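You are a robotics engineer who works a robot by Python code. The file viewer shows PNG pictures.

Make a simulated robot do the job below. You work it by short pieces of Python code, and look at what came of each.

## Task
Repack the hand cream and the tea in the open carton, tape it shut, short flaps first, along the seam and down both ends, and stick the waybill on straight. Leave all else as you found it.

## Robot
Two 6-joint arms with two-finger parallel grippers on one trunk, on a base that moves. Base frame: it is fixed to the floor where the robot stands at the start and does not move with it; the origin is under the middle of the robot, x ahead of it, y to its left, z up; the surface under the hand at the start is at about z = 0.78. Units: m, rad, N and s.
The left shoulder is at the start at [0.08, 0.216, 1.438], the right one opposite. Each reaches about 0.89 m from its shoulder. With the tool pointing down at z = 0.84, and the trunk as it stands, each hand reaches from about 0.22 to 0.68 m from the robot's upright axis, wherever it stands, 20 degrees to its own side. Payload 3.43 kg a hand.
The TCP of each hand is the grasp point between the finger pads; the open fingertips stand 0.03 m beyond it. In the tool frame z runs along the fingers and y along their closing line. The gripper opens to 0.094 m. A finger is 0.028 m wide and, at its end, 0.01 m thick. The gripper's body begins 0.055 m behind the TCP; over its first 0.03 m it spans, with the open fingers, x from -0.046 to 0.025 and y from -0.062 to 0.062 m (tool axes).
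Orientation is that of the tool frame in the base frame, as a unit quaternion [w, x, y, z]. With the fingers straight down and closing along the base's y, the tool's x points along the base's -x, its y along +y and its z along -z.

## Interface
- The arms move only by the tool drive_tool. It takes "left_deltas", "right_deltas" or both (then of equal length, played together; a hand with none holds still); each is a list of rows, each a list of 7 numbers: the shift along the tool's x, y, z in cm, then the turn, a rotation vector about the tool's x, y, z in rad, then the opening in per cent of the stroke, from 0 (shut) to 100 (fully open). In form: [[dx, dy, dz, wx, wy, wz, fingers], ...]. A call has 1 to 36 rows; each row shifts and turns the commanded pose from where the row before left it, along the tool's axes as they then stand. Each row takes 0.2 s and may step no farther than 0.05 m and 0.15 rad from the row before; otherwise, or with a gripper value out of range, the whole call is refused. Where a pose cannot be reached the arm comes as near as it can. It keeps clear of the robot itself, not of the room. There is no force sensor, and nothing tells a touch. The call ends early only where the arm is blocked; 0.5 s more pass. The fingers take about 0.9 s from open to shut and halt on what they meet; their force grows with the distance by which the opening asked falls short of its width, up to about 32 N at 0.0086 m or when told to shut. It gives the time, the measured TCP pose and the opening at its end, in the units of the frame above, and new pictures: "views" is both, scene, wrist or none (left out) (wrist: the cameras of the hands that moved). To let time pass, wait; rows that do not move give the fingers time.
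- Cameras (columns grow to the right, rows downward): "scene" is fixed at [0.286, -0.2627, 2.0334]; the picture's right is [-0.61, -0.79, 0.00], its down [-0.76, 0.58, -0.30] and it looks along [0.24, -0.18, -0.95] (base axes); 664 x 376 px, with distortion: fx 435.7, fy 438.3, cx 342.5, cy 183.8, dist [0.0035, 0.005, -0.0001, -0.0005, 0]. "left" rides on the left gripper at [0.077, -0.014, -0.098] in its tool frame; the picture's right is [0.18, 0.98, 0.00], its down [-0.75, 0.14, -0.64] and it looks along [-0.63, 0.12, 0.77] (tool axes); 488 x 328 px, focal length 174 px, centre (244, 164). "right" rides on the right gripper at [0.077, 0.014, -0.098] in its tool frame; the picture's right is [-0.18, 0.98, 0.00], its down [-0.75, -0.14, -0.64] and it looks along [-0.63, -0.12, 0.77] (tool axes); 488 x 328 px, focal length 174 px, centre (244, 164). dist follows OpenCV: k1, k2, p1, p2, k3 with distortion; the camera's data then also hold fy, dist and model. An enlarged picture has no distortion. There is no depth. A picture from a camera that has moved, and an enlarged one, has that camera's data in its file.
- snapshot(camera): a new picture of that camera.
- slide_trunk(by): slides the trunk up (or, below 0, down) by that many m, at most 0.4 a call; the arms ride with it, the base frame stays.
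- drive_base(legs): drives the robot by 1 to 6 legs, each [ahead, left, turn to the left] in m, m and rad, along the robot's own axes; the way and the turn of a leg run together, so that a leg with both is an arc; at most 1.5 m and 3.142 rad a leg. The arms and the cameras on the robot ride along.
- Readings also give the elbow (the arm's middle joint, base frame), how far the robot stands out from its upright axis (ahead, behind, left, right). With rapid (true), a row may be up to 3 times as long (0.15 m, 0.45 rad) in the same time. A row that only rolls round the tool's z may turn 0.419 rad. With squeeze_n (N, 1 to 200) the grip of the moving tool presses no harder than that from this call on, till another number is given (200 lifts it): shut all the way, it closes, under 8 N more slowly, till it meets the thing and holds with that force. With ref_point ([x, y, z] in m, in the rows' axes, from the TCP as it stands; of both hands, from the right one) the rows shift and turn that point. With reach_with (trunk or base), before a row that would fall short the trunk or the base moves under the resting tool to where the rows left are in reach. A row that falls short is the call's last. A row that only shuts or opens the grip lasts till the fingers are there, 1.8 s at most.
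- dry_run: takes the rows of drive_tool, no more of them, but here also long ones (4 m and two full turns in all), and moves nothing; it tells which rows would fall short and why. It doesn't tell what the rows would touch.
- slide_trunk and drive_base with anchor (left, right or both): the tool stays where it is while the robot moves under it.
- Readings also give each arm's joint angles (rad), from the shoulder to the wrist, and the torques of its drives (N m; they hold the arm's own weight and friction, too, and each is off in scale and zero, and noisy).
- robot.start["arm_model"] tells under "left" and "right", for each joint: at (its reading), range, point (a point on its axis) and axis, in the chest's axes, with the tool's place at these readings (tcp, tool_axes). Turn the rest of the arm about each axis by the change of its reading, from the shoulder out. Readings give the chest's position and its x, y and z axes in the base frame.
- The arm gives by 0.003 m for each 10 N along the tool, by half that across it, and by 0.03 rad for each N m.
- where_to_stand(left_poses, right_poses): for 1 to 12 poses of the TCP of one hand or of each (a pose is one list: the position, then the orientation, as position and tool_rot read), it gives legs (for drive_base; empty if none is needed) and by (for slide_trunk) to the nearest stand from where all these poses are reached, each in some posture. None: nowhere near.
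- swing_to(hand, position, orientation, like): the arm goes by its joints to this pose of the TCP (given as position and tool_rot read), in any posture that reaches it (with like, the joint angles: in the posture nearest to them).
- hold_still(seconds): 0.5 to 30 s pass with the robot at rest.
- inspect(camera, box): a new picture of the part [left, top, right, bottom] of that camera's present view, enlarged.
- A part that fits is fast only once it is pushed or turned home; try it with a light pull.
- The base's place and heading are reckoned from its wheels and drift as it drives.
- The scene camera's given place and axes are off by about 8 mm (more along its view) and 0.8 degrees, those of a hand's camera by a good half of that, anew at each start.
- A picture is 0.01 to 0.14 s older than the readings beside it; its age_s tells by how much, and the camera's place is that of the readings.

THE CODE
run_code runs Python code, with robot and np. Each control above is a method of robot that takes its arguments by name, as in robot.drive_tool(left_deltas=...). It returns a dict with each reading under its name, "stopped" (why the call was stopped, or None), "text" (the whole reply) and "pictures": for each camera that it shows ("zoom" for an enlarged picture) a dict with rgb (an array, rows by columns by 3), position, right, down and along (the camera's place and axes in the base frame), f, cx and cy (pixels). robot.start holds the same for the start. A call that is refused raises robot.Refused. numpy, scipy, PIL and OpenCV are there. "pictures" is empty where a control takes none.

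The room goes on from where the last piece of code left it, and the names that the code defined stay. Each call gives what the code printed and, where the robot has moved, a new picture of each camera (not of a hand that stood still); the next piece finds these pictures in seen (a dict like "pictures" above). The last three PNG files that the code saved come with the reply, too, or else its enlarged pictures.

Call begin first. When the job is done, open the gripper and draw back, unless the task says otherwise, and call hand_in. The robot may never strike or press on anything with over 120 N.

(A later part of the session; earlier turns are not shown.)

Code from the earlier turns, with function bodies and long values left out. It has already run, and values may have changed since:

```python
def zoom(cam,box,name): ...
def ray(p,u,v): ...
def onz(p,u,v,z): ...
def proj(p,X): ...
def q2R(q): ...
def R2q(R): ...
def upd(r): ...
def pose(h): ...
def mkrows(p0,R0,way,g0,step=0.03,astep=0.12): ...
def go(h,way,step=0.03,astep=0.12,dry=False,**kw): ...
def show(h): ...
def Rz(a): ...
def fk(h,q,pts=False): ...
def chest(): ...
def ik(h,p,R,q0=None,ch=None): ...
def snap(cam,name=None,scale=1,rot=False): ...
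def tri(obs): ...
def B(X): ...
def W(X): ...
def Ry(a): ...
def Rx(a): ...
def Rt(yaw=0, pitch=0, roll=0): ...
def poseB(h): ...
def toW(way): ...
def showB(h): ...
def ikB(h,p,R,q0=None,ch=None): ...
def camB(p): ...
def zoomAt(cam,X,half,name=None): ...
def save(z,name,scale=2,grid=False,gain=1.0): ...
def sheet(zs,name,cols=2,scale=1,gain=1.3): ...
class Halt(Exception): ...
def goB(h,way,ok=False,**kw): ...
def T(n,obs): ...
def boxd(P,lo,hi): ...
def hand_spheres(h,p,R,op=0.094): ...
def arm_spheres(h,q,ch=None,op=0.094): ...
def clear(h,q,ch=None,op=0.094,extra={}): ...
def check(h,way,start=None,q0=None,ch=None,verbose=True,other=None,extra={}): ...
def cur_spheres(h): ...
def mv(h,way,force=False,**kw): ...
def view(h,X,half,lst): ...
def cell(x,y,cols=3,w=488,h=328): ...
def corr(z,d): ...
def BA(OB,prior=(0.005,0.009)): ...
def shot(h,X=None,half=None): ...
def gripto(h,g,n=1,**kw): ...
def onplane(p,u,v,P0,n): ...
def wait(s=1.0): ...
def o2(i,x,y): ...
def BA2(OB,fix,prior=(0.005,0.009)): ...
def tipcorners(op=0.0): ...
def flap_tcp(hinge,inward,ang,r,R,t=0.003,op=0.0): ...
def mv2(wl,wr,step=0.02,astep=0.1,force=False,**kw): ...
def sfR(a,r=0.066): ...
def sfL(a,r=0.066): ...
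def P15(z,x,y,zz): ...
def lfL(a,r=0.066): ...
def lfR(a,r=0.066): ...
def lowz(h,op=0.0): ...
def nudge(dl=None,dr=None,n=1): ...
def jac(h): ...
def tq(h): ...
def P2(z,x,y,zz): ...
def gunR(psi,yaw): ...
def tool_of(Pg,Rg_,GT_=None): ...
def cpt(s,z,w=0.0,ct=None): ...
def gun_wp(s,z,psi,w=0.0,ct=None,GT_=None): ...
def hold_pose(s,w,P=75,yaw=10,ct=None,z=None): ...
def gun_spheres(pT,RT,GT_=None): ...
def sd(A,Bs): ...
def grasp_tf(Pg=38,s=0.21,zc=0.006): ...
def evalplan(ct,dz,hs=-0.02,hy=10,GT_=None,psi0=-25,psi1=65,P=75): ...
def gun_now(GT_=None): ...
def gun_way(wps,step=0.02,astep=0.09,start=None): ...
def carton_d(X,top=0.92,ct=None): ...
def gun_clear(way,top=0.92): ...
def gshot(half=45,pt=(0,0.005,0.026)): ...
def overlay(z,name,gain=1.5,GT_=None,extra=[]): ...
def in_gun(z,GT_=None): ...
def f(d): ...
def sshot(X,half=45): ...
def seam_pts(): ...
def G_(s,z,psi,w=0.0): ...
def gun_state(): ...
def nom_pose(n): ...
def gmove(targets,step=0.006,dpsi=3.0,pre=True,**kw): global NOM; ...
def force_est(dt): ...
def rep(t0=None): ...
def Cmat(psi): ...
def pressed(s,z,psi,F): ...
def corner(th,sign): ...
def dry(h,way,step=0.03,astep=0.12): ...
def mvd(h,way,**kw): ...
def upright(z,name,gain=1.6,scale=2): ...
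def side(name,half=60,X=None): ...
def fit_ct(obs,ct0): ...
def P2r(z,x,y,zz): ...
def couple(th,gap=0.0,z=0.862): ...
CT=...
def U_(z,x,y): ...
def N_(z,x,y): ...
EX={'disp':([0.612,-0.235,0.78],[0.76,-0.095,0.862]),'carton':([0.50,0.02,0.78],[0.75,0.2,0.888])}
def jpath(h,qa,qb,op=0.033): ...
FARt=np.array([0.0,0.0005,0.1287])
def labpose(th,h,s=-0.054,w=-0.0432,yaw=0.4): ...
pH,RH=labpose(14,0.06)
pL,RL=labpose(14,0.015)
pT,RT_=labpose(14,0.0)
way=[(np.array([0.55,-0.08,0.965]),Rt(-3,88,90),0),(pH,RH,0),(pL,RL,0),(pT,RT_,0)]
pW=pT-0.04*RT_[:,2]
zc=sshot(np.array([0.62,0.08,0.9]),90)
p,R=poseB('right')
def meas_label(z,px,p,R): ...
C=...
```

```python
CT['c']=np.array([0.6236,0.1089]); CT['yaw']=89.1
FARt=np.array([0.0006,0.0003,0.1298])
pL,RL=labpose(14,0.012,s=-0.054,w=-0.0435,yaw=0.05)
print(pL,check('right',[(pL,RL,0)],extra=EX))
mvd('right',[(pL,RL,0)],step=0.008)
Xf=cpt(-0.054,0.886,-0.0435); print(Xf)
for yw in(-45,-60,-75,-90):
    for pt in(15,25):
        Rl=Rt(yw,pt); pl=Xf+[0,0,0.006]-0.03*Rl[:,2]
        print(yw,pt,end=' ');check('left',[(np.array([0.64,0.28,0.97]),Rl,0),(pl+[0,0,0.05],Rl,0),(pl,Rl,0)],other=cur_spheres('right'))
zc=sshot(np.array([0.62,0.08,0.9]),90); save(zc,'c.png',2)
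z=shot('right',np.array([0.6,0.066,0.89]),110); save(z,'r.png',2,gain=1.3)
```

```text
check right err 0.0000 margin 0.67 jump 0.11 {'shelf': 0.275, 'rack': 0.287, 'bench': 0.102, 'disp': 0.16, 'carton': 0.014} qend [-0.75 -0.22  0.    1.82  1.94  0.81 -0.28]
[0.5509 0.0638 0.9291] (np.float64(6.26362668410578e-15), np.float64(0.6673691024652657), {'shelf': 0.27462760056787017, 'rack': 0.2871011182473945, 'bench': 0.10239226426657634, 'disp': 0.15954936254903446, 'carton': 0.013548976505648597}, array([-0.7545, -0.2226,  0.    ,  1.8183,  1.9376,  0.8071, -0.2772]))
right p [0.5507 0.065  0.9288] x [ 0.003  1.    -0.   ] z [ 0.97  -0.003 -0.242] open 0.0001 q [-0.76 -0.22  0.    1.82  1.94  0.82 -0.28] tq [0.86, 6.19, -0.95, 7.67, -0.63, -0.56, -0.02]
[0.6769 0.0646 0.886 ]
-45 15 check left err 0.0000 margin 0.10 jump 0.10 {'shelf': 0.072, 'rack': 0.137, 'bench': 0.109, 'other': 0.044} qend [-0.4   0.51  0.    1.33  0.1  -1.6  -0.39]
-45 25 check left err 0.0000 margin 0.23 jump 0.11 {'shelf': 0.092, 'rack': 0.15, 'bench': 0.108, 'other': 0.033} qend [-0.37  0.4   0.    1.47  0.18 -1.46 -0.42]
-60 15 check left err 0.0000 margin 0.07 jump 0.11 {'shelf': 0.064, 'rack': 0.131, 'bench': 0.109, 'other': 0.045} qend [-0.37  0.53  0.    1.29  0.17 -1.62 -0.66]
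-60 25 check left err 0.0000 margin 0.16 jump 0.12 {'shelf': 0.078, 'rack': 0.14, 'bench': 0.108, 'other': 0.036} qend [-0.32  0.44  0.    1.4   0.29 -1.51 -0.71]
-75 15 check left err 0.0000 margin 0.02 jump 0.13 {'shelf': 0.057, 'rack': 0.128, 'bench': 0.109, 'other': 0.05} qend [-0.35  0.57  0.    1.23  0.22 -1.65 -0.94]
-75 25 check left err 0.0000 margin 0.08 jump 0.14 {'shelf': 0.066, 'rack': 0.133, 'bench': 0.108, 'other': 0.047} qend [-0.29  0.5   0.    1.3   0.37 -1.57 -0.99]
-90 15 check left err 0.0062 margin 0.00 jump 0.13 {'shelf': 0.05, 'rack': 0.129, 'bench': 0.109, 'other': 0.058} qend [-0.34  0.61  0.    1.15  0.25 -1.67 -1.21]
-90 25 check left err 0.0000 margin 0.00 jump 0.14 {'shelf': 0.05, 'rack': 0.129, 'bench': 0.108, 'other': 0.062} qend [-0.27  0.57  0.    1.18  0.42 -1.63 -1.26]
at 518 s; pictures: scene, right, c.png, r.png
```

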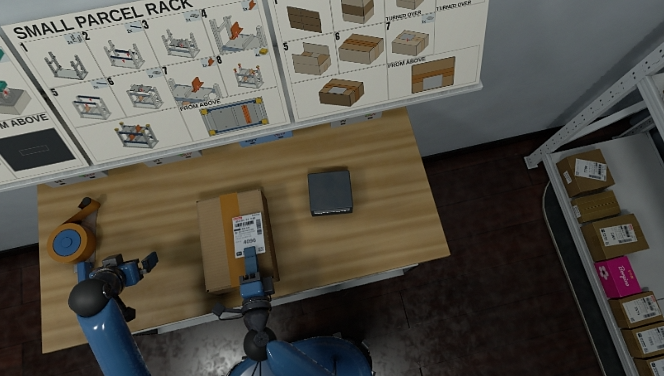

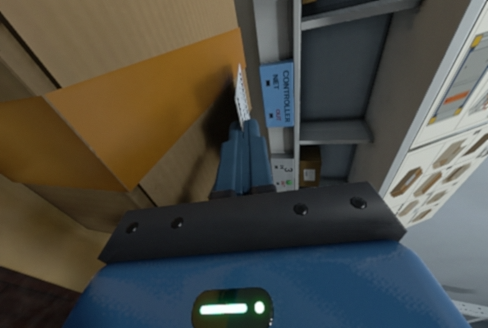

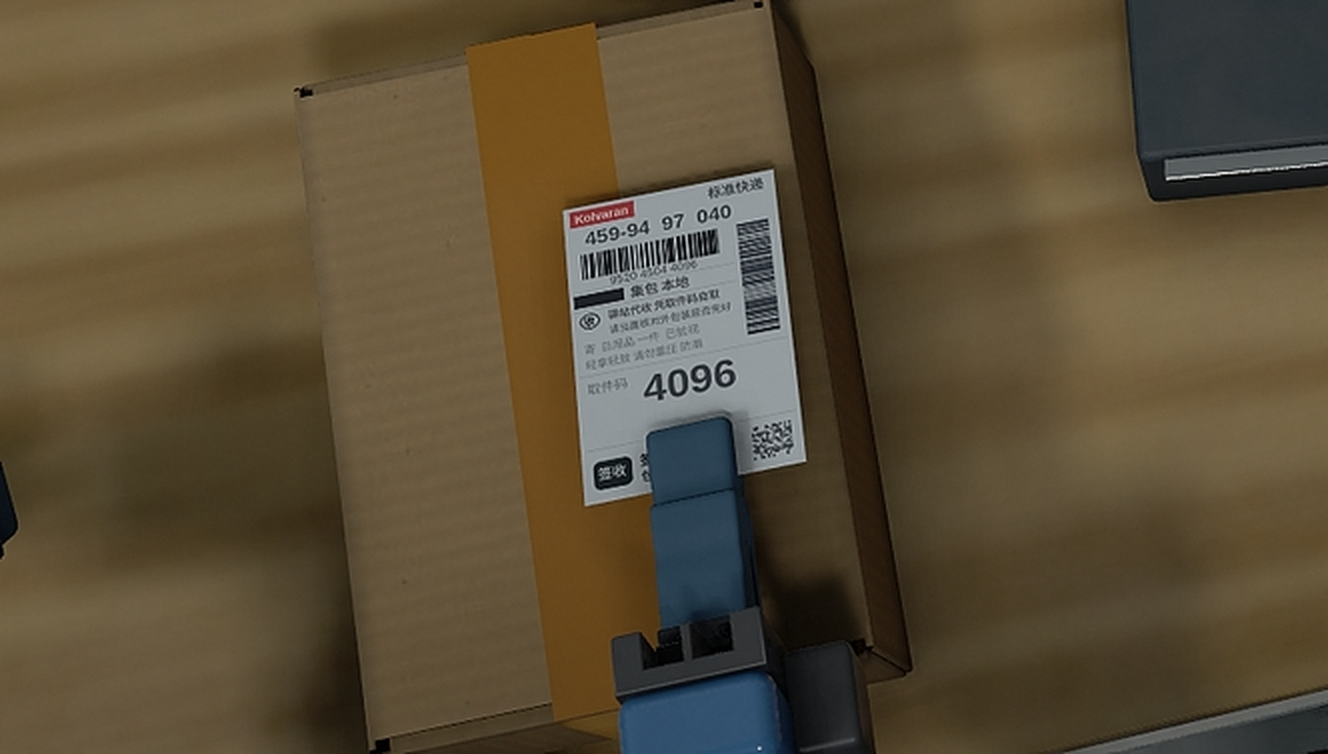

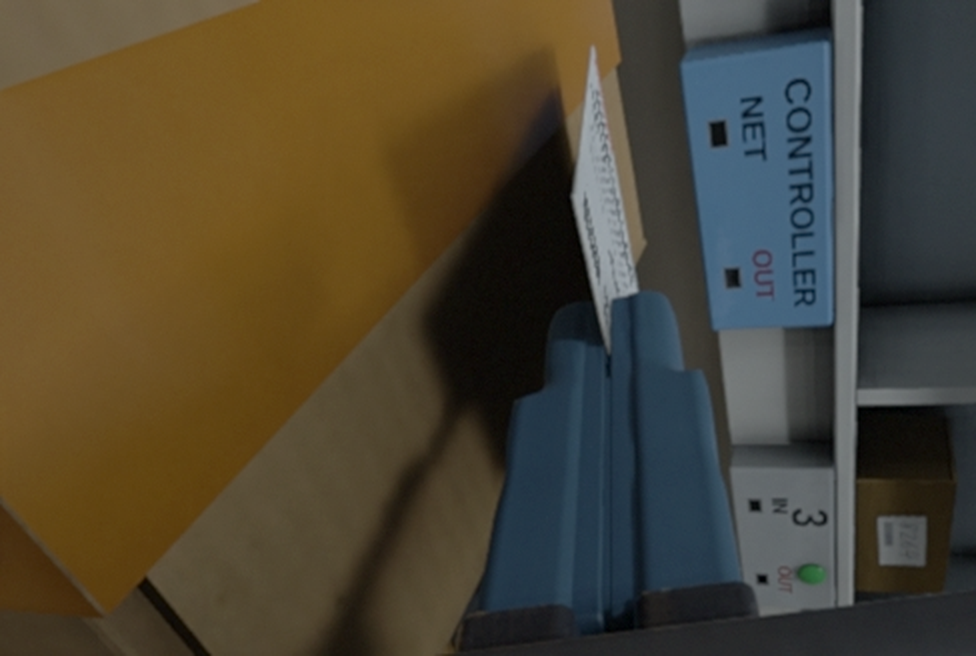

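```python
p,R=poseB('right')
L=meas_label(zc,{'FL':(563,210),'FR':(774,168),'NR':(806,461),'NL':(585,506)},p,R)
gripto('left',0)
Rl=Rt(-60,25); Et=np.array([0.014,0,0.03])
def lpose(X,h): return np.array(X)+[0,0,h]-Rl@Et
Xp=cpt(-0.052,0.886,-0.0435)
pl,_R=poseB('left')
wl=[(np.array([0.63,0.30,0.98]),Rt(-25,25),0),(lpose(Xp+[0,0.10,0],0.05),Rl,0)]
check('left',wl,other=cur_spheres('right'),extra=EX)
mvd('left',wl,step=0.025)
```

```text
FL [0.6771 0.1033 0.8973] [ 0.0387 -0.      0.1301]
FR [0.676  0.0266 0.8976] [-0.0379 -0.      0.1292]
NR [0.5643 0.0292 0.9254] [-0.0357 -0.      0.0141]
NL [0.5655 0.1055 0.9251] [ 0.0406 -0.      0.0151]
label yaw -1.206509933602565 -0.8624777812826981
left opening 0.0
check left err 0.0000 margin 0.25 jump 0.10 {'shelf': 0.074, 'rack': 0.135, 'bench': 0.135, 'disp': 0.251, 'carton': 0.05, 'other': 0.092} qend [-0.15  0.43  0.    1.58  0.35 -1.72 -0.81]
left p [0.6731 0.1671 0.9669] x [-0.45   0.787 -0.423] z [ 0.215 -0.364 -0.906] open 0.0 q [-0.15  0.42  0.    1.59  0.34 -1.72 -0.82] tq [-0.88, 18.54, -0.72, 5.52, 0.23, 0.19, -0.07]
at 522 s; pictures: scene, left
```

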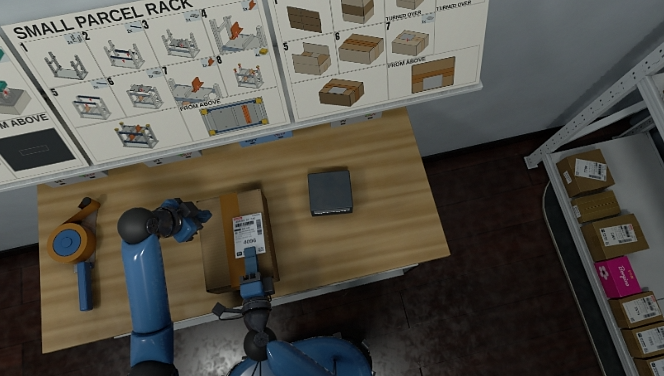

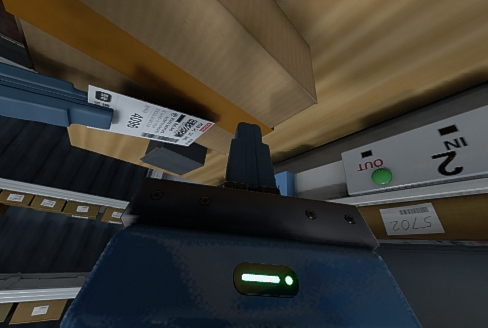

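```python
mvd('left',[(lpose(Xp+[0,0.05,0],0.03),Rl,0)],step=0.02)
tq0=tq('right')
nudge(dr=[0,0,-0.009],n=4); showB('right')
zl=shot('left',np.array([0.66,0.07,0.89]),60); upright(zl,'l.png',1.3)
z=shot('right',np.array([0.66,0.08,0.89]),50); save(z,'r.png',2,gain=1.3)
```

```text
left p [0.6747 0.113  0.9512] x [-0.455  0.788 -0.415] z [ 0.207 -0.359 -0.91 ] open 0.0 q [-0.25  0.44  0.    1.5   0.31 -1.63 -0.74] tq [-0.12, 19.26, -0.47, 5.64, 0.28, 0.36, -0.15]
right p [0.5503 0.065  0.9201] x [0.004 1.    0.001] z [ 0.971 -0.004 -0.241] open 0.0001 q [-0.76 -0.22  0.    1.78  1.91  0.81 -0.24] tq [0.6, 6.52, -1.09, 6.88, -0.73, -0.56, 0.05]
at 524 s; pictures: scene, right, left, l.png, r.png
```

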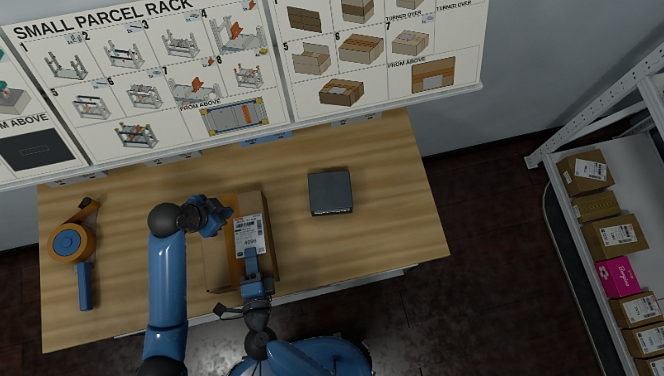

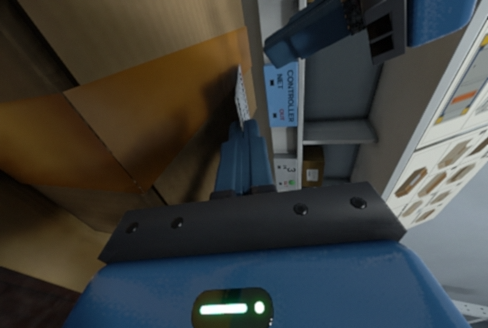

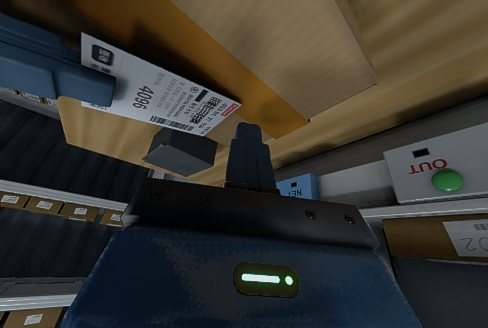

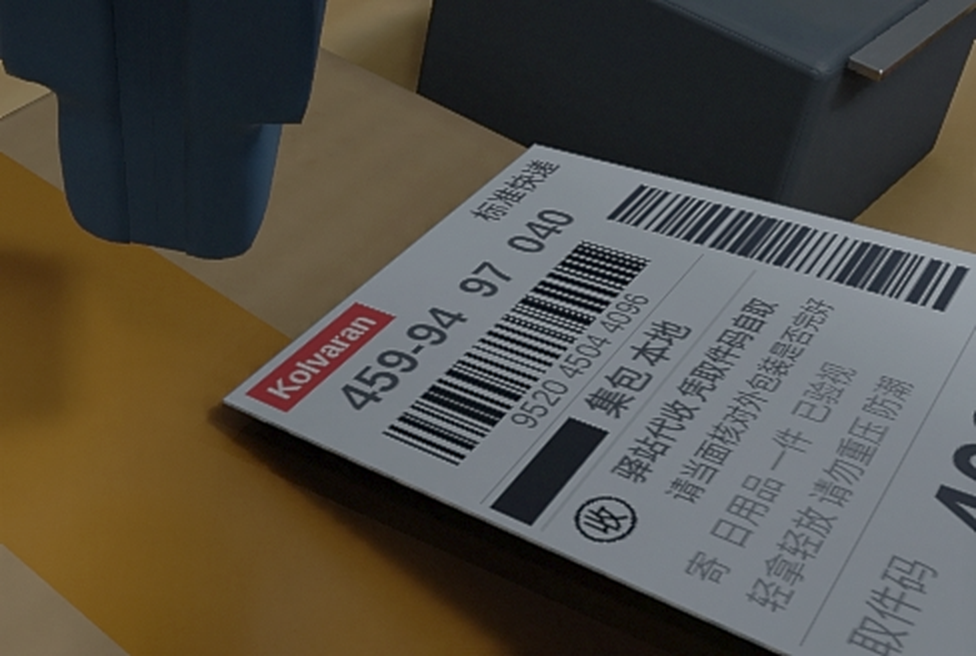

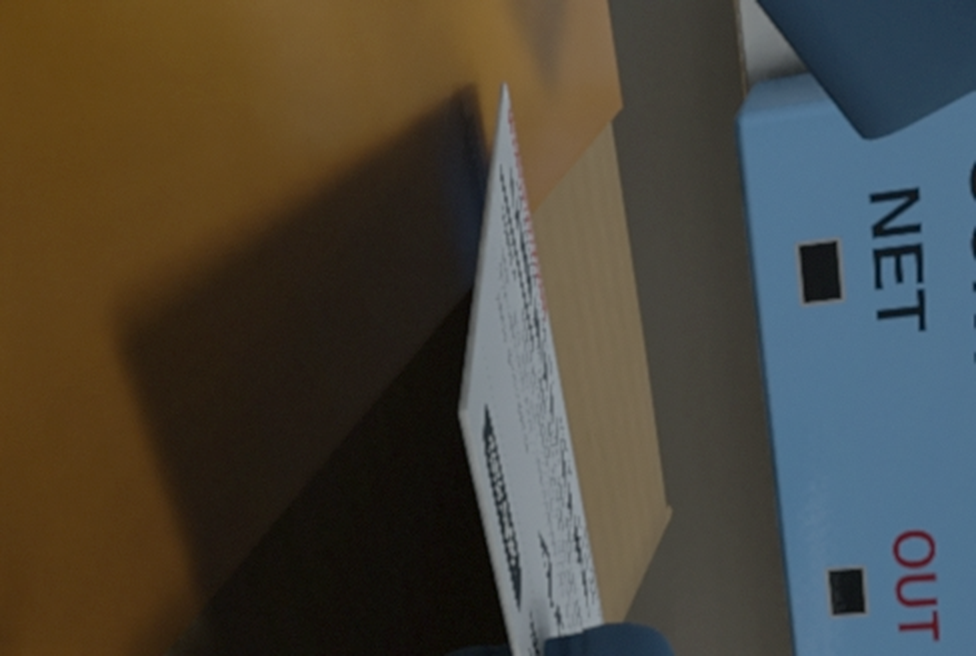

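```python
nudge(dr=[0,0,-0.004],n=3); showB('right')
zl=shot('left',np.array([0.66,0.07,0.89]),60); upright(zl,'l.png',1.3)
z=shot('right',np.array([0.66,0.08,0.89]),50); save(z,'r.png',2,gain=1.3)
```

```text
right p [0.5501 0.0647 0.9152] x [0.004 1.    0.001] z [ 0.971 -0.004 -0.241] open 0.0001 q [-0.76 -0.22  0.    1.77  1.9   0.8  -0.22] tq [-0.28, 5.87, -0.97, 7.35, -0.55, -0.35, -0.02]
at 525 s; pictures: scene, right, l.png, r.png
```

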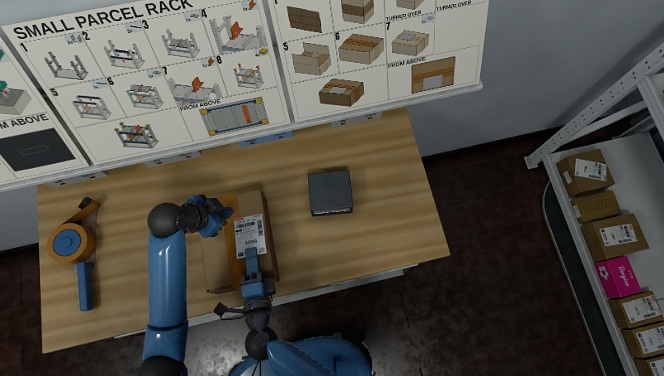

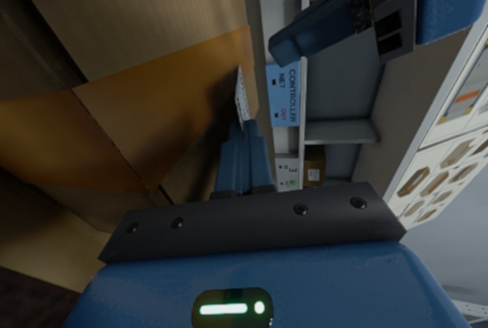

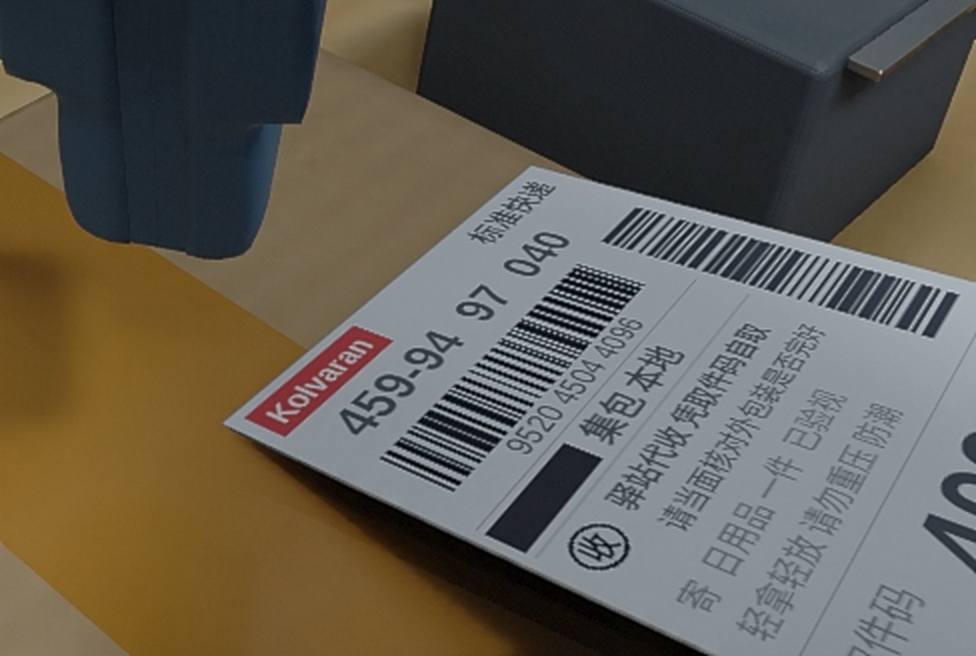

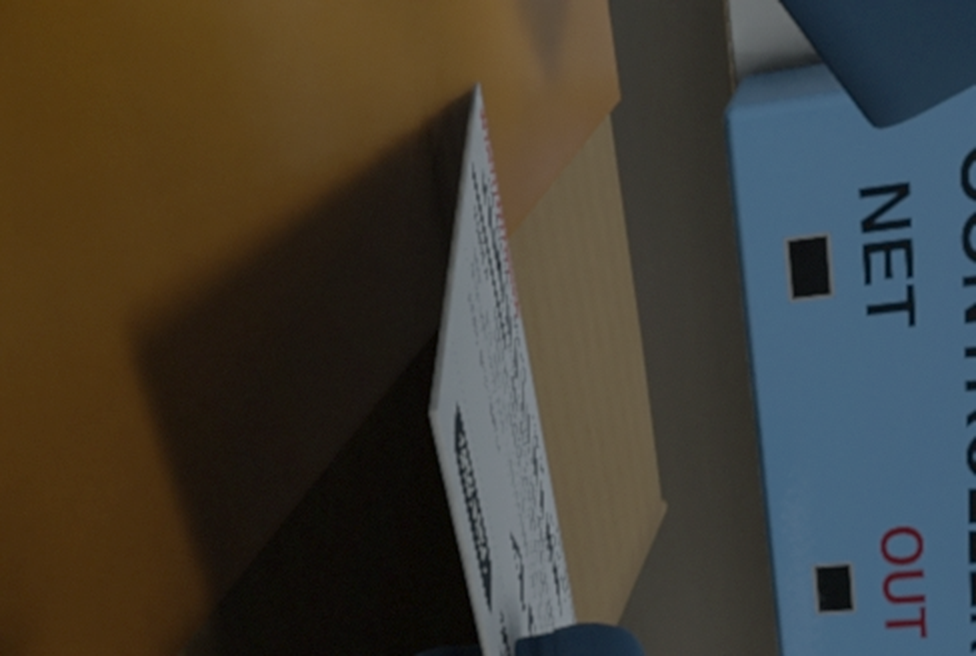

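```python
Xp=np.array([0.673,0.0645,0.886])
wl=[(lpose(Xp,0.03),Rl,0),(lpose(Xp,0.010),Rl,0)]
check('left',wl,other=cur_spheres('right'),extra=EX)
mvd('left',wl,step=0.012); print(lowz('left'))
zl=shot('left',np.array([0.665,0.066,0.89]),50); upright(zl,'l.png',1.3)
z=shot('right',np.array([0.66,0.07,0.895]),50); save(z,'r.png',2,gain=1.3)
```

```text
check left err 0.0000 margin 0.40 jump 0.05 {'shelf': 0.084, 'rack': 0.136, 'bench': 0.118, 'disp': 0.144, 'carton': 0.01, 'other': 0.052} qend [-0.34  0.46  0.    1.4   0.28 -1.52 -0.68]
left p [0.6747 0.0646 0.9281] x [-0.45   0.785 -0.425] z [ 0.212 -0.369 -0.905] open 0.0 q [-0.34  0.46  0.    1.39  0.29 -1.52 -0.69] tq [-0.24, 20.57, -0.64, 6.06, 0.19, 0.29, -0.12]
0.8949932647563067
at 527 s; pictures: scene, left, l.png, r.png
```

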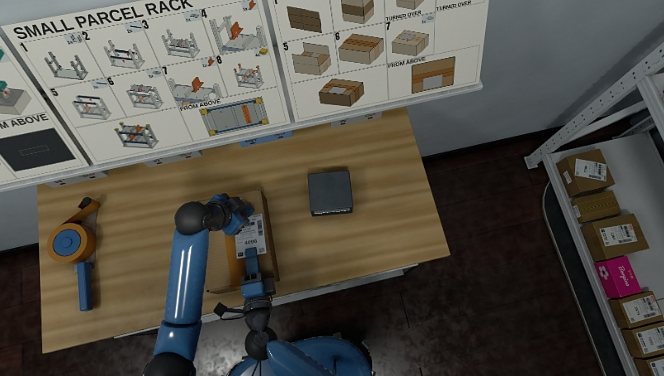

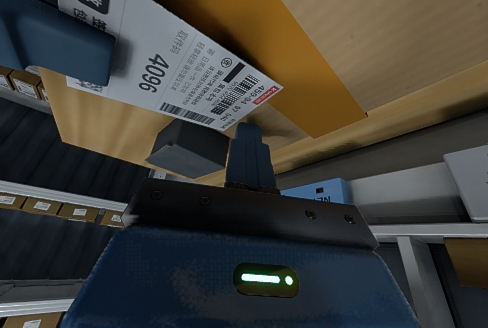

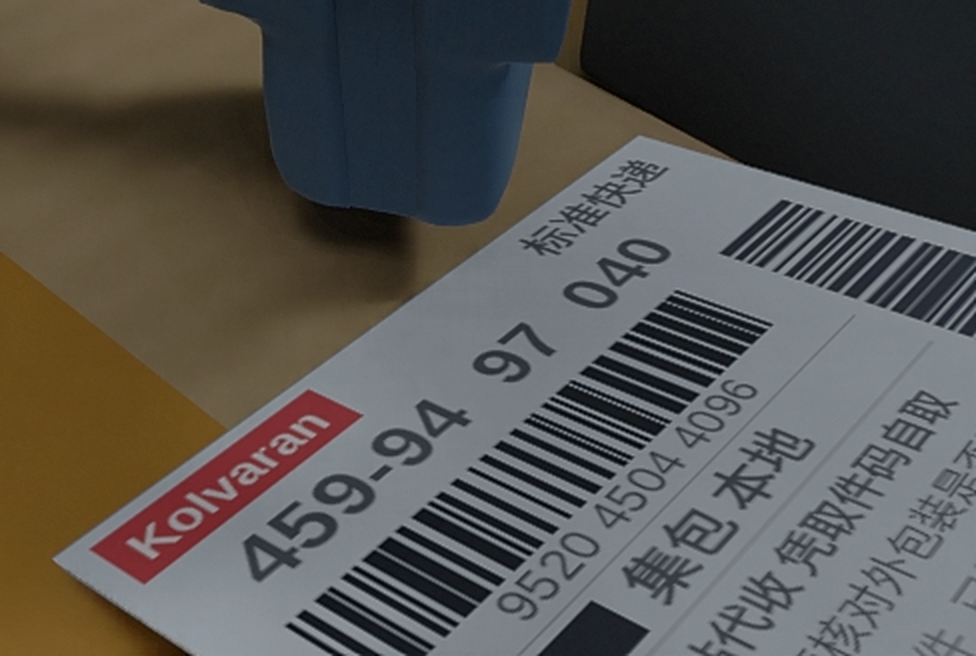

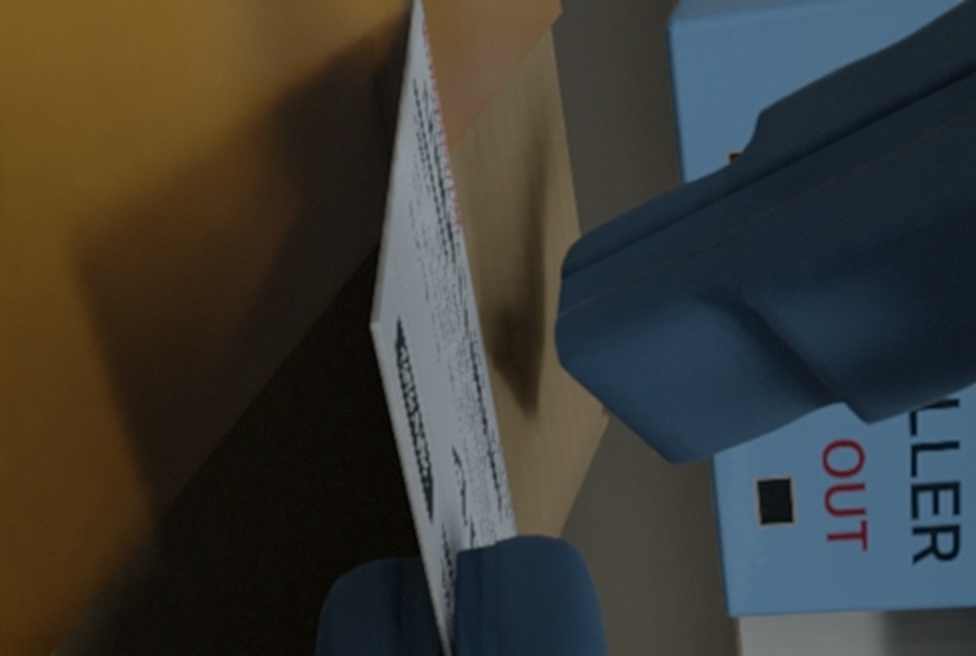

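```python
def up2raw(u,v): return 487.5-u/2-0.25,327.5-v/2-0.25
a=onz(zl,*up2raw(54,558),0.8855); b=onz(zl,*up2raw(639,135),0.8855); print(a,b)
p,R=poseB('left'); print([(p+R@c).round(4) for c in tipcorners()])
for c in tipcorners(): 
    u,v=proj(zl,p+R@c); print(c,(2*(487.25-u)).round(),(2*(327.25-v)).round())
```

```text
[0.6742 0.1016 0.8855] [0.6725 0.0262 0.8855]
[array([0.6787, 0.0376, 0.9069]), array([0.6961, 0.0476, 0.9069]), array([0.6661, 0.0596, 0.895 ]), array([0.6835, 0.0695, 0.895 ])]
[-0.014 -0.01   0.03 ] 549.0 -26.0
[-0.014  0.01   0.03 ] 346.0 -57.0
[ 0.014 -0.01   0.03 ] 502.0 240.0
[0.014 0.01  0.03 ] 276.0 200.0
at 527 s; pictures: none, as the robot has not moved
```

```python
nudge(dl=[-0.005,0,-0.003],n=2)
def tqm(h,n=3):
    return np.mean([np.array(upd(robot.hold_still(seconds=0.5))[h+'_joint torques']) if False else tq(h) for _ in range(n)],axis=0)
print(round(lowz('left'),4),tq('left'))
for i in range(4):
    nudge(dl=[0,0,-0.0015]); print(round(lowz('left'),4),tq('left'))
zl=shot('left',np.array([0.665,0.066,0.89]),50); upright(zl,'l.png',1.3)
z=shot('right',np.array([0.66,0.07,0.895]),50); save(z,'r.png',2,gain=1.3)
```

```text
0.8927 [-0.54 19.63  5.69  0.13  0.33 -0.04]
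0.8909 [-0.45 20.3   5.23  0.2   0.31 -0.11]
0.8903 [-0.35 19.93  5.36  0.18  0.39 -0.13]
0.8886 [-0.33 19.28  5.76  0.19  0.35 -0.08]
0.8879 [-0.58 16.98  4.54  0.16 -0.27 -0.15]
at 530 s; pictures: scene, left, l.png, r.png
```

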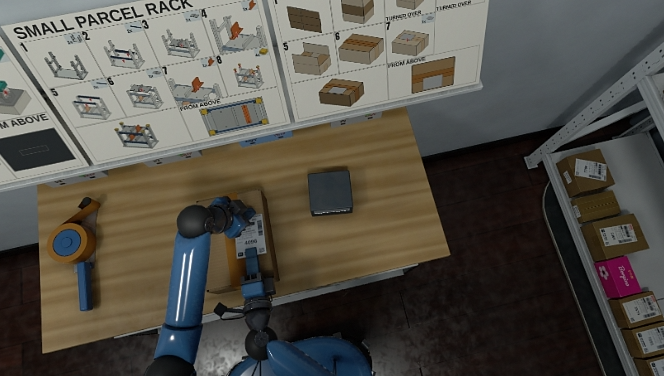

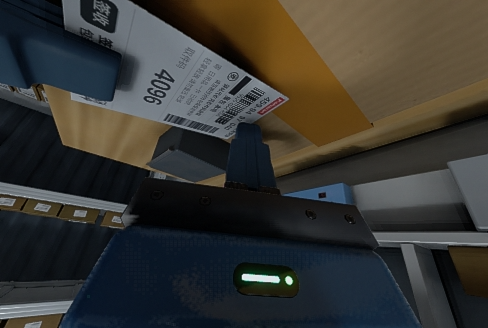

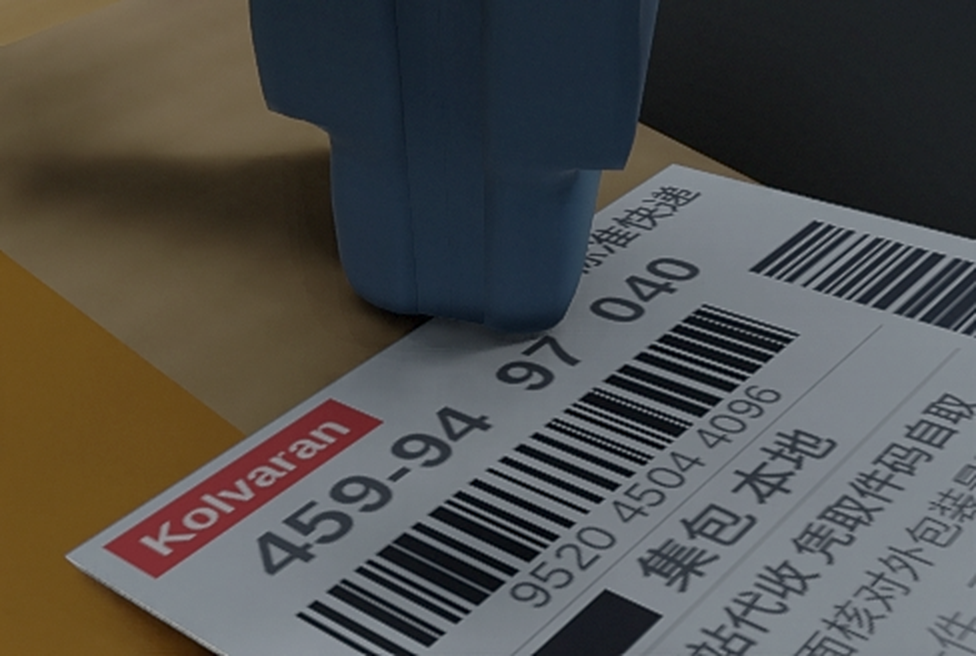

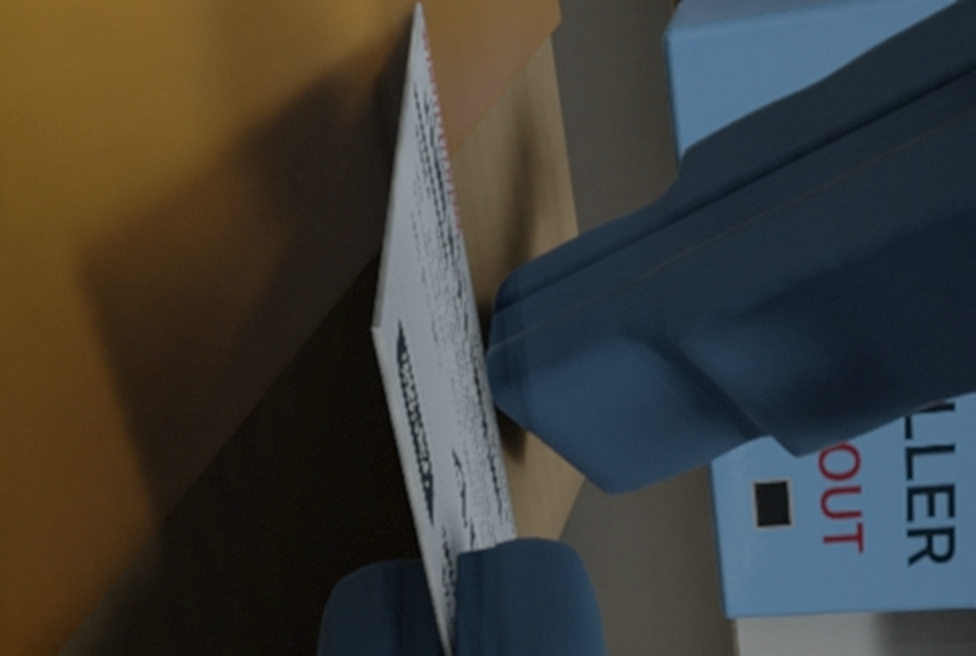

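```python
nudge(dl=[0,0,-0.0007]); print(round(lowz('left'),4),tq('left'))
gripto('right',9,n=2); wait(0.5); print(round(lowz('left'),4),tq('left'))
nudge(dl=[0,0,-0.0004]); print(round(lowz('left'),4),tq('left'))
z0=shot('right',np.array([0.62,0.07,0.895]),70); zl0=shot('left')
p,R=poseB('right')
nudge(dr=-0.008*R[:,2],n=3); print(round(lowz('left'),4),tq('left'))
z1=shot('right',np.array([0.62,0.07,0.895]),70); zl1=shot('left')
sheet([z0,zl0,z1,zl1],'s.png',2,1.4)
```

```text
0.8877 [-0.62 16.37  4.48  0.12 -0.35 -0.09]
right opening 0.0078
0.8845 [-0.43 17.46  4.53  0.09 -0.24 -0.12]
0.8845 [-0.52 17.43  4.67  0.09 -0.16 -0.09]
0.8845 [-0.33 18.02  4.32  0.04 -0.14 -0.08]
at 533 s; pictures: scene, right, s.png
```

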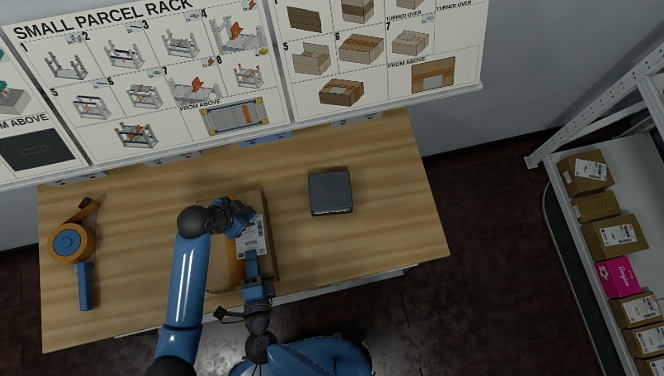

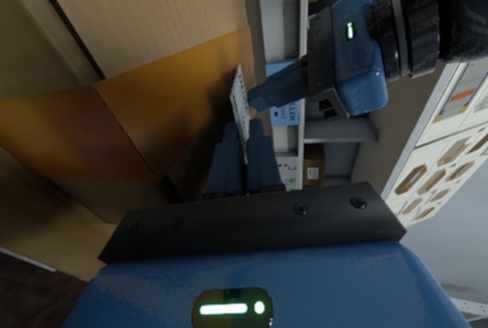

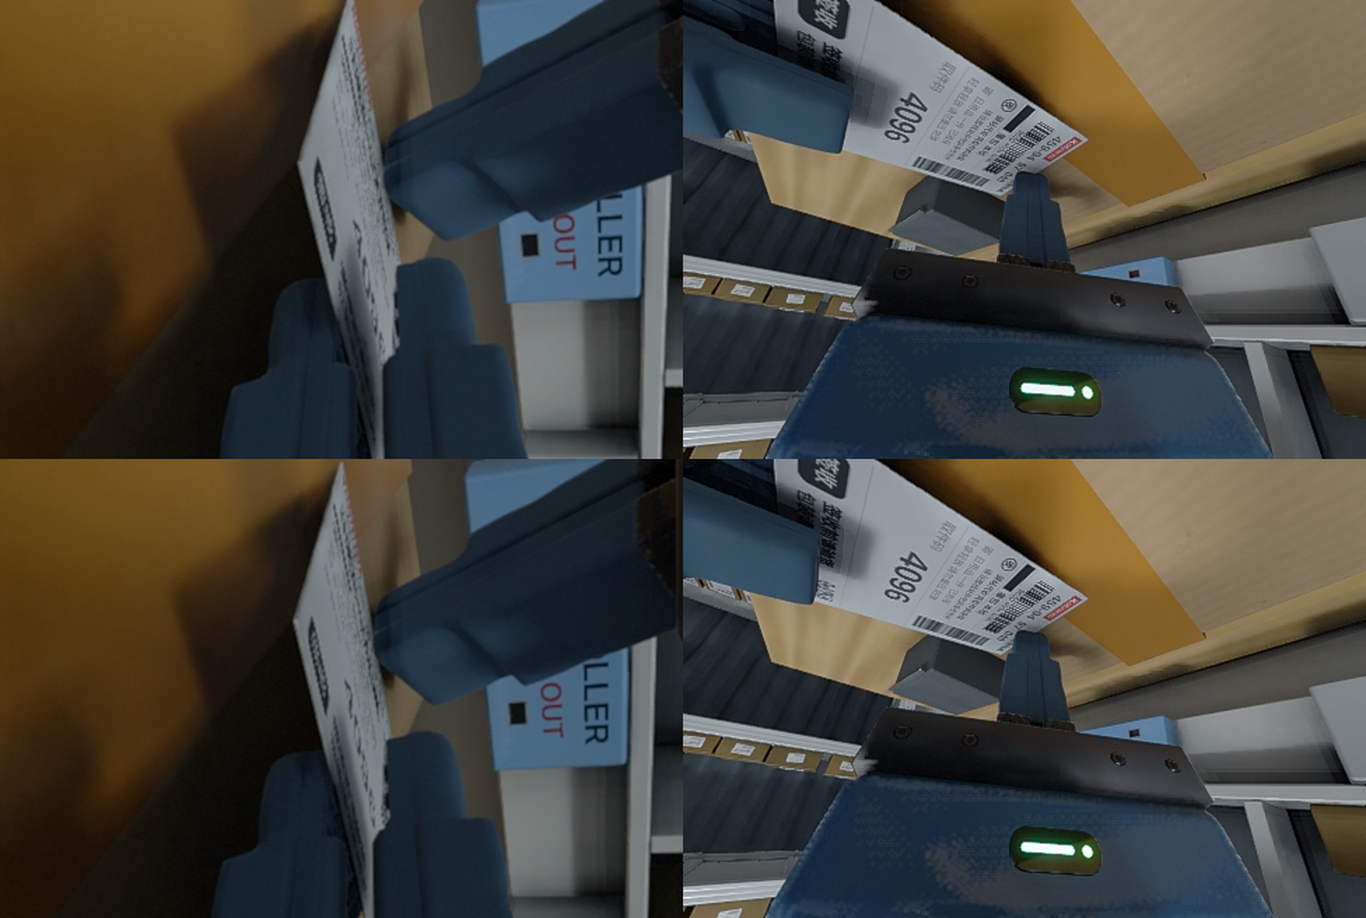

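```python
showB('left'); showB('right')
zl=shot('left',np.array([0.665,0.066,0.89]),50); upright(zl,'l.png',1.3)
z=shot('right',np.array([0.66,0.07,0.895]),50); save(z,'r.png',2,gain=1.3)
zc=sshot(np.array([0.62,0.07,0.9]),55); save(zc,'c.png',2)
```

```text
left p [0.6672 0.0633 0.9176] x [-0.45   0.785 -0.427] z [ 0.213 -0.37  -0.904] open 0.0 q [-0.35  0.44  0.    1.4   0.29 -1.5  -0.69] tq [-0.33, 18.02, -0.56, 4.32, 0.04, -0.14, -0.08]
right p [0.5414 0.0652 0.9168] x [0.004 1.    0.001] z [ 0.971 -0.004 -0.241] open 0.0078 q [-0.78 -0.23  0.    1.79  1.89  0.83 -0.22] tq [0.17, 6.12, -1.16, 7.43, -0.75, -0.4, 0.07]
at 533 s; pictures: l.png, r.png, c.png
```

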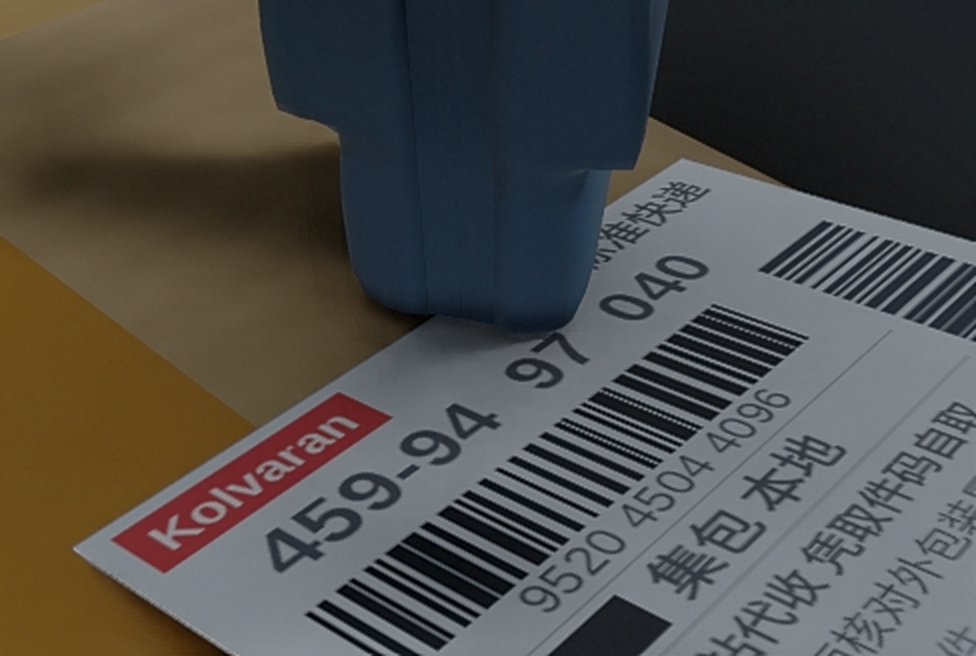

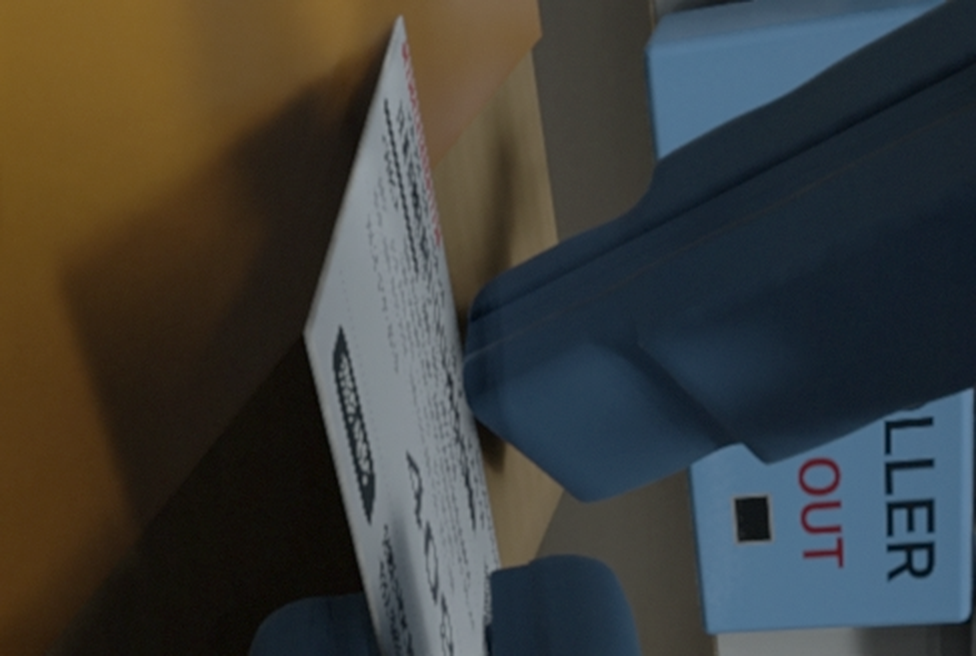

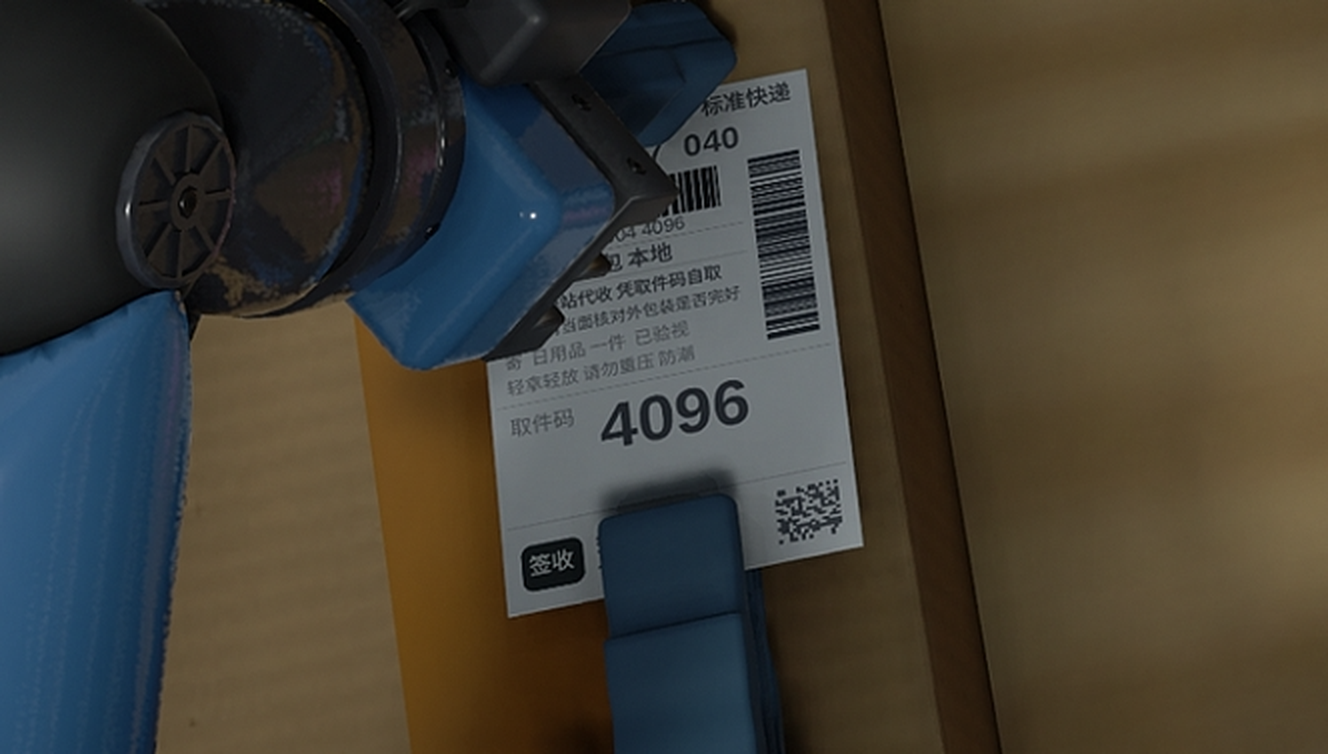

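```python
nudge(dl=[0,0,-0.001]); print(round(lowz('left'),4),tq('left'))
p,R=poseB('right')
nudge(dr=-0.02*R[:,2],n=10); print(round(lowz('left'),4),tq('left')); showB('right')
wait(0.5)
zl=shot('left',np.array([0.63,0.066,0.89]),120); upright(zl,'l.png',1.3)
z=shot('right',np.array([0.61,0.07,0.89]),80); save(z,'r.png',2,gain=1.3)
zc=sshot(np.array([0.62,0.07,0.9]),55); save(zc,'c.png',2)
```

```text
0.8844 [-0.35 16.84  3.16 -0.03  0.   -0.14]
0.8846 [-0.66 17.93  4.6   0.03  0.29 -0.09]
right p [0.5211 0.0653 0.9227] x [0.003 1.    0.   ] z [ 0.971 -0.003 -0.24 ] open 0.0078 q [-0.84 -0.27  0.    1.84  1.89  0.88 -0.21] tq [0.25, 4.83, -0.94, 6.99, -0.66, -0.39, 0.0]
at 536 s; pictures: scene, right, l.png, r.png, c.png
```

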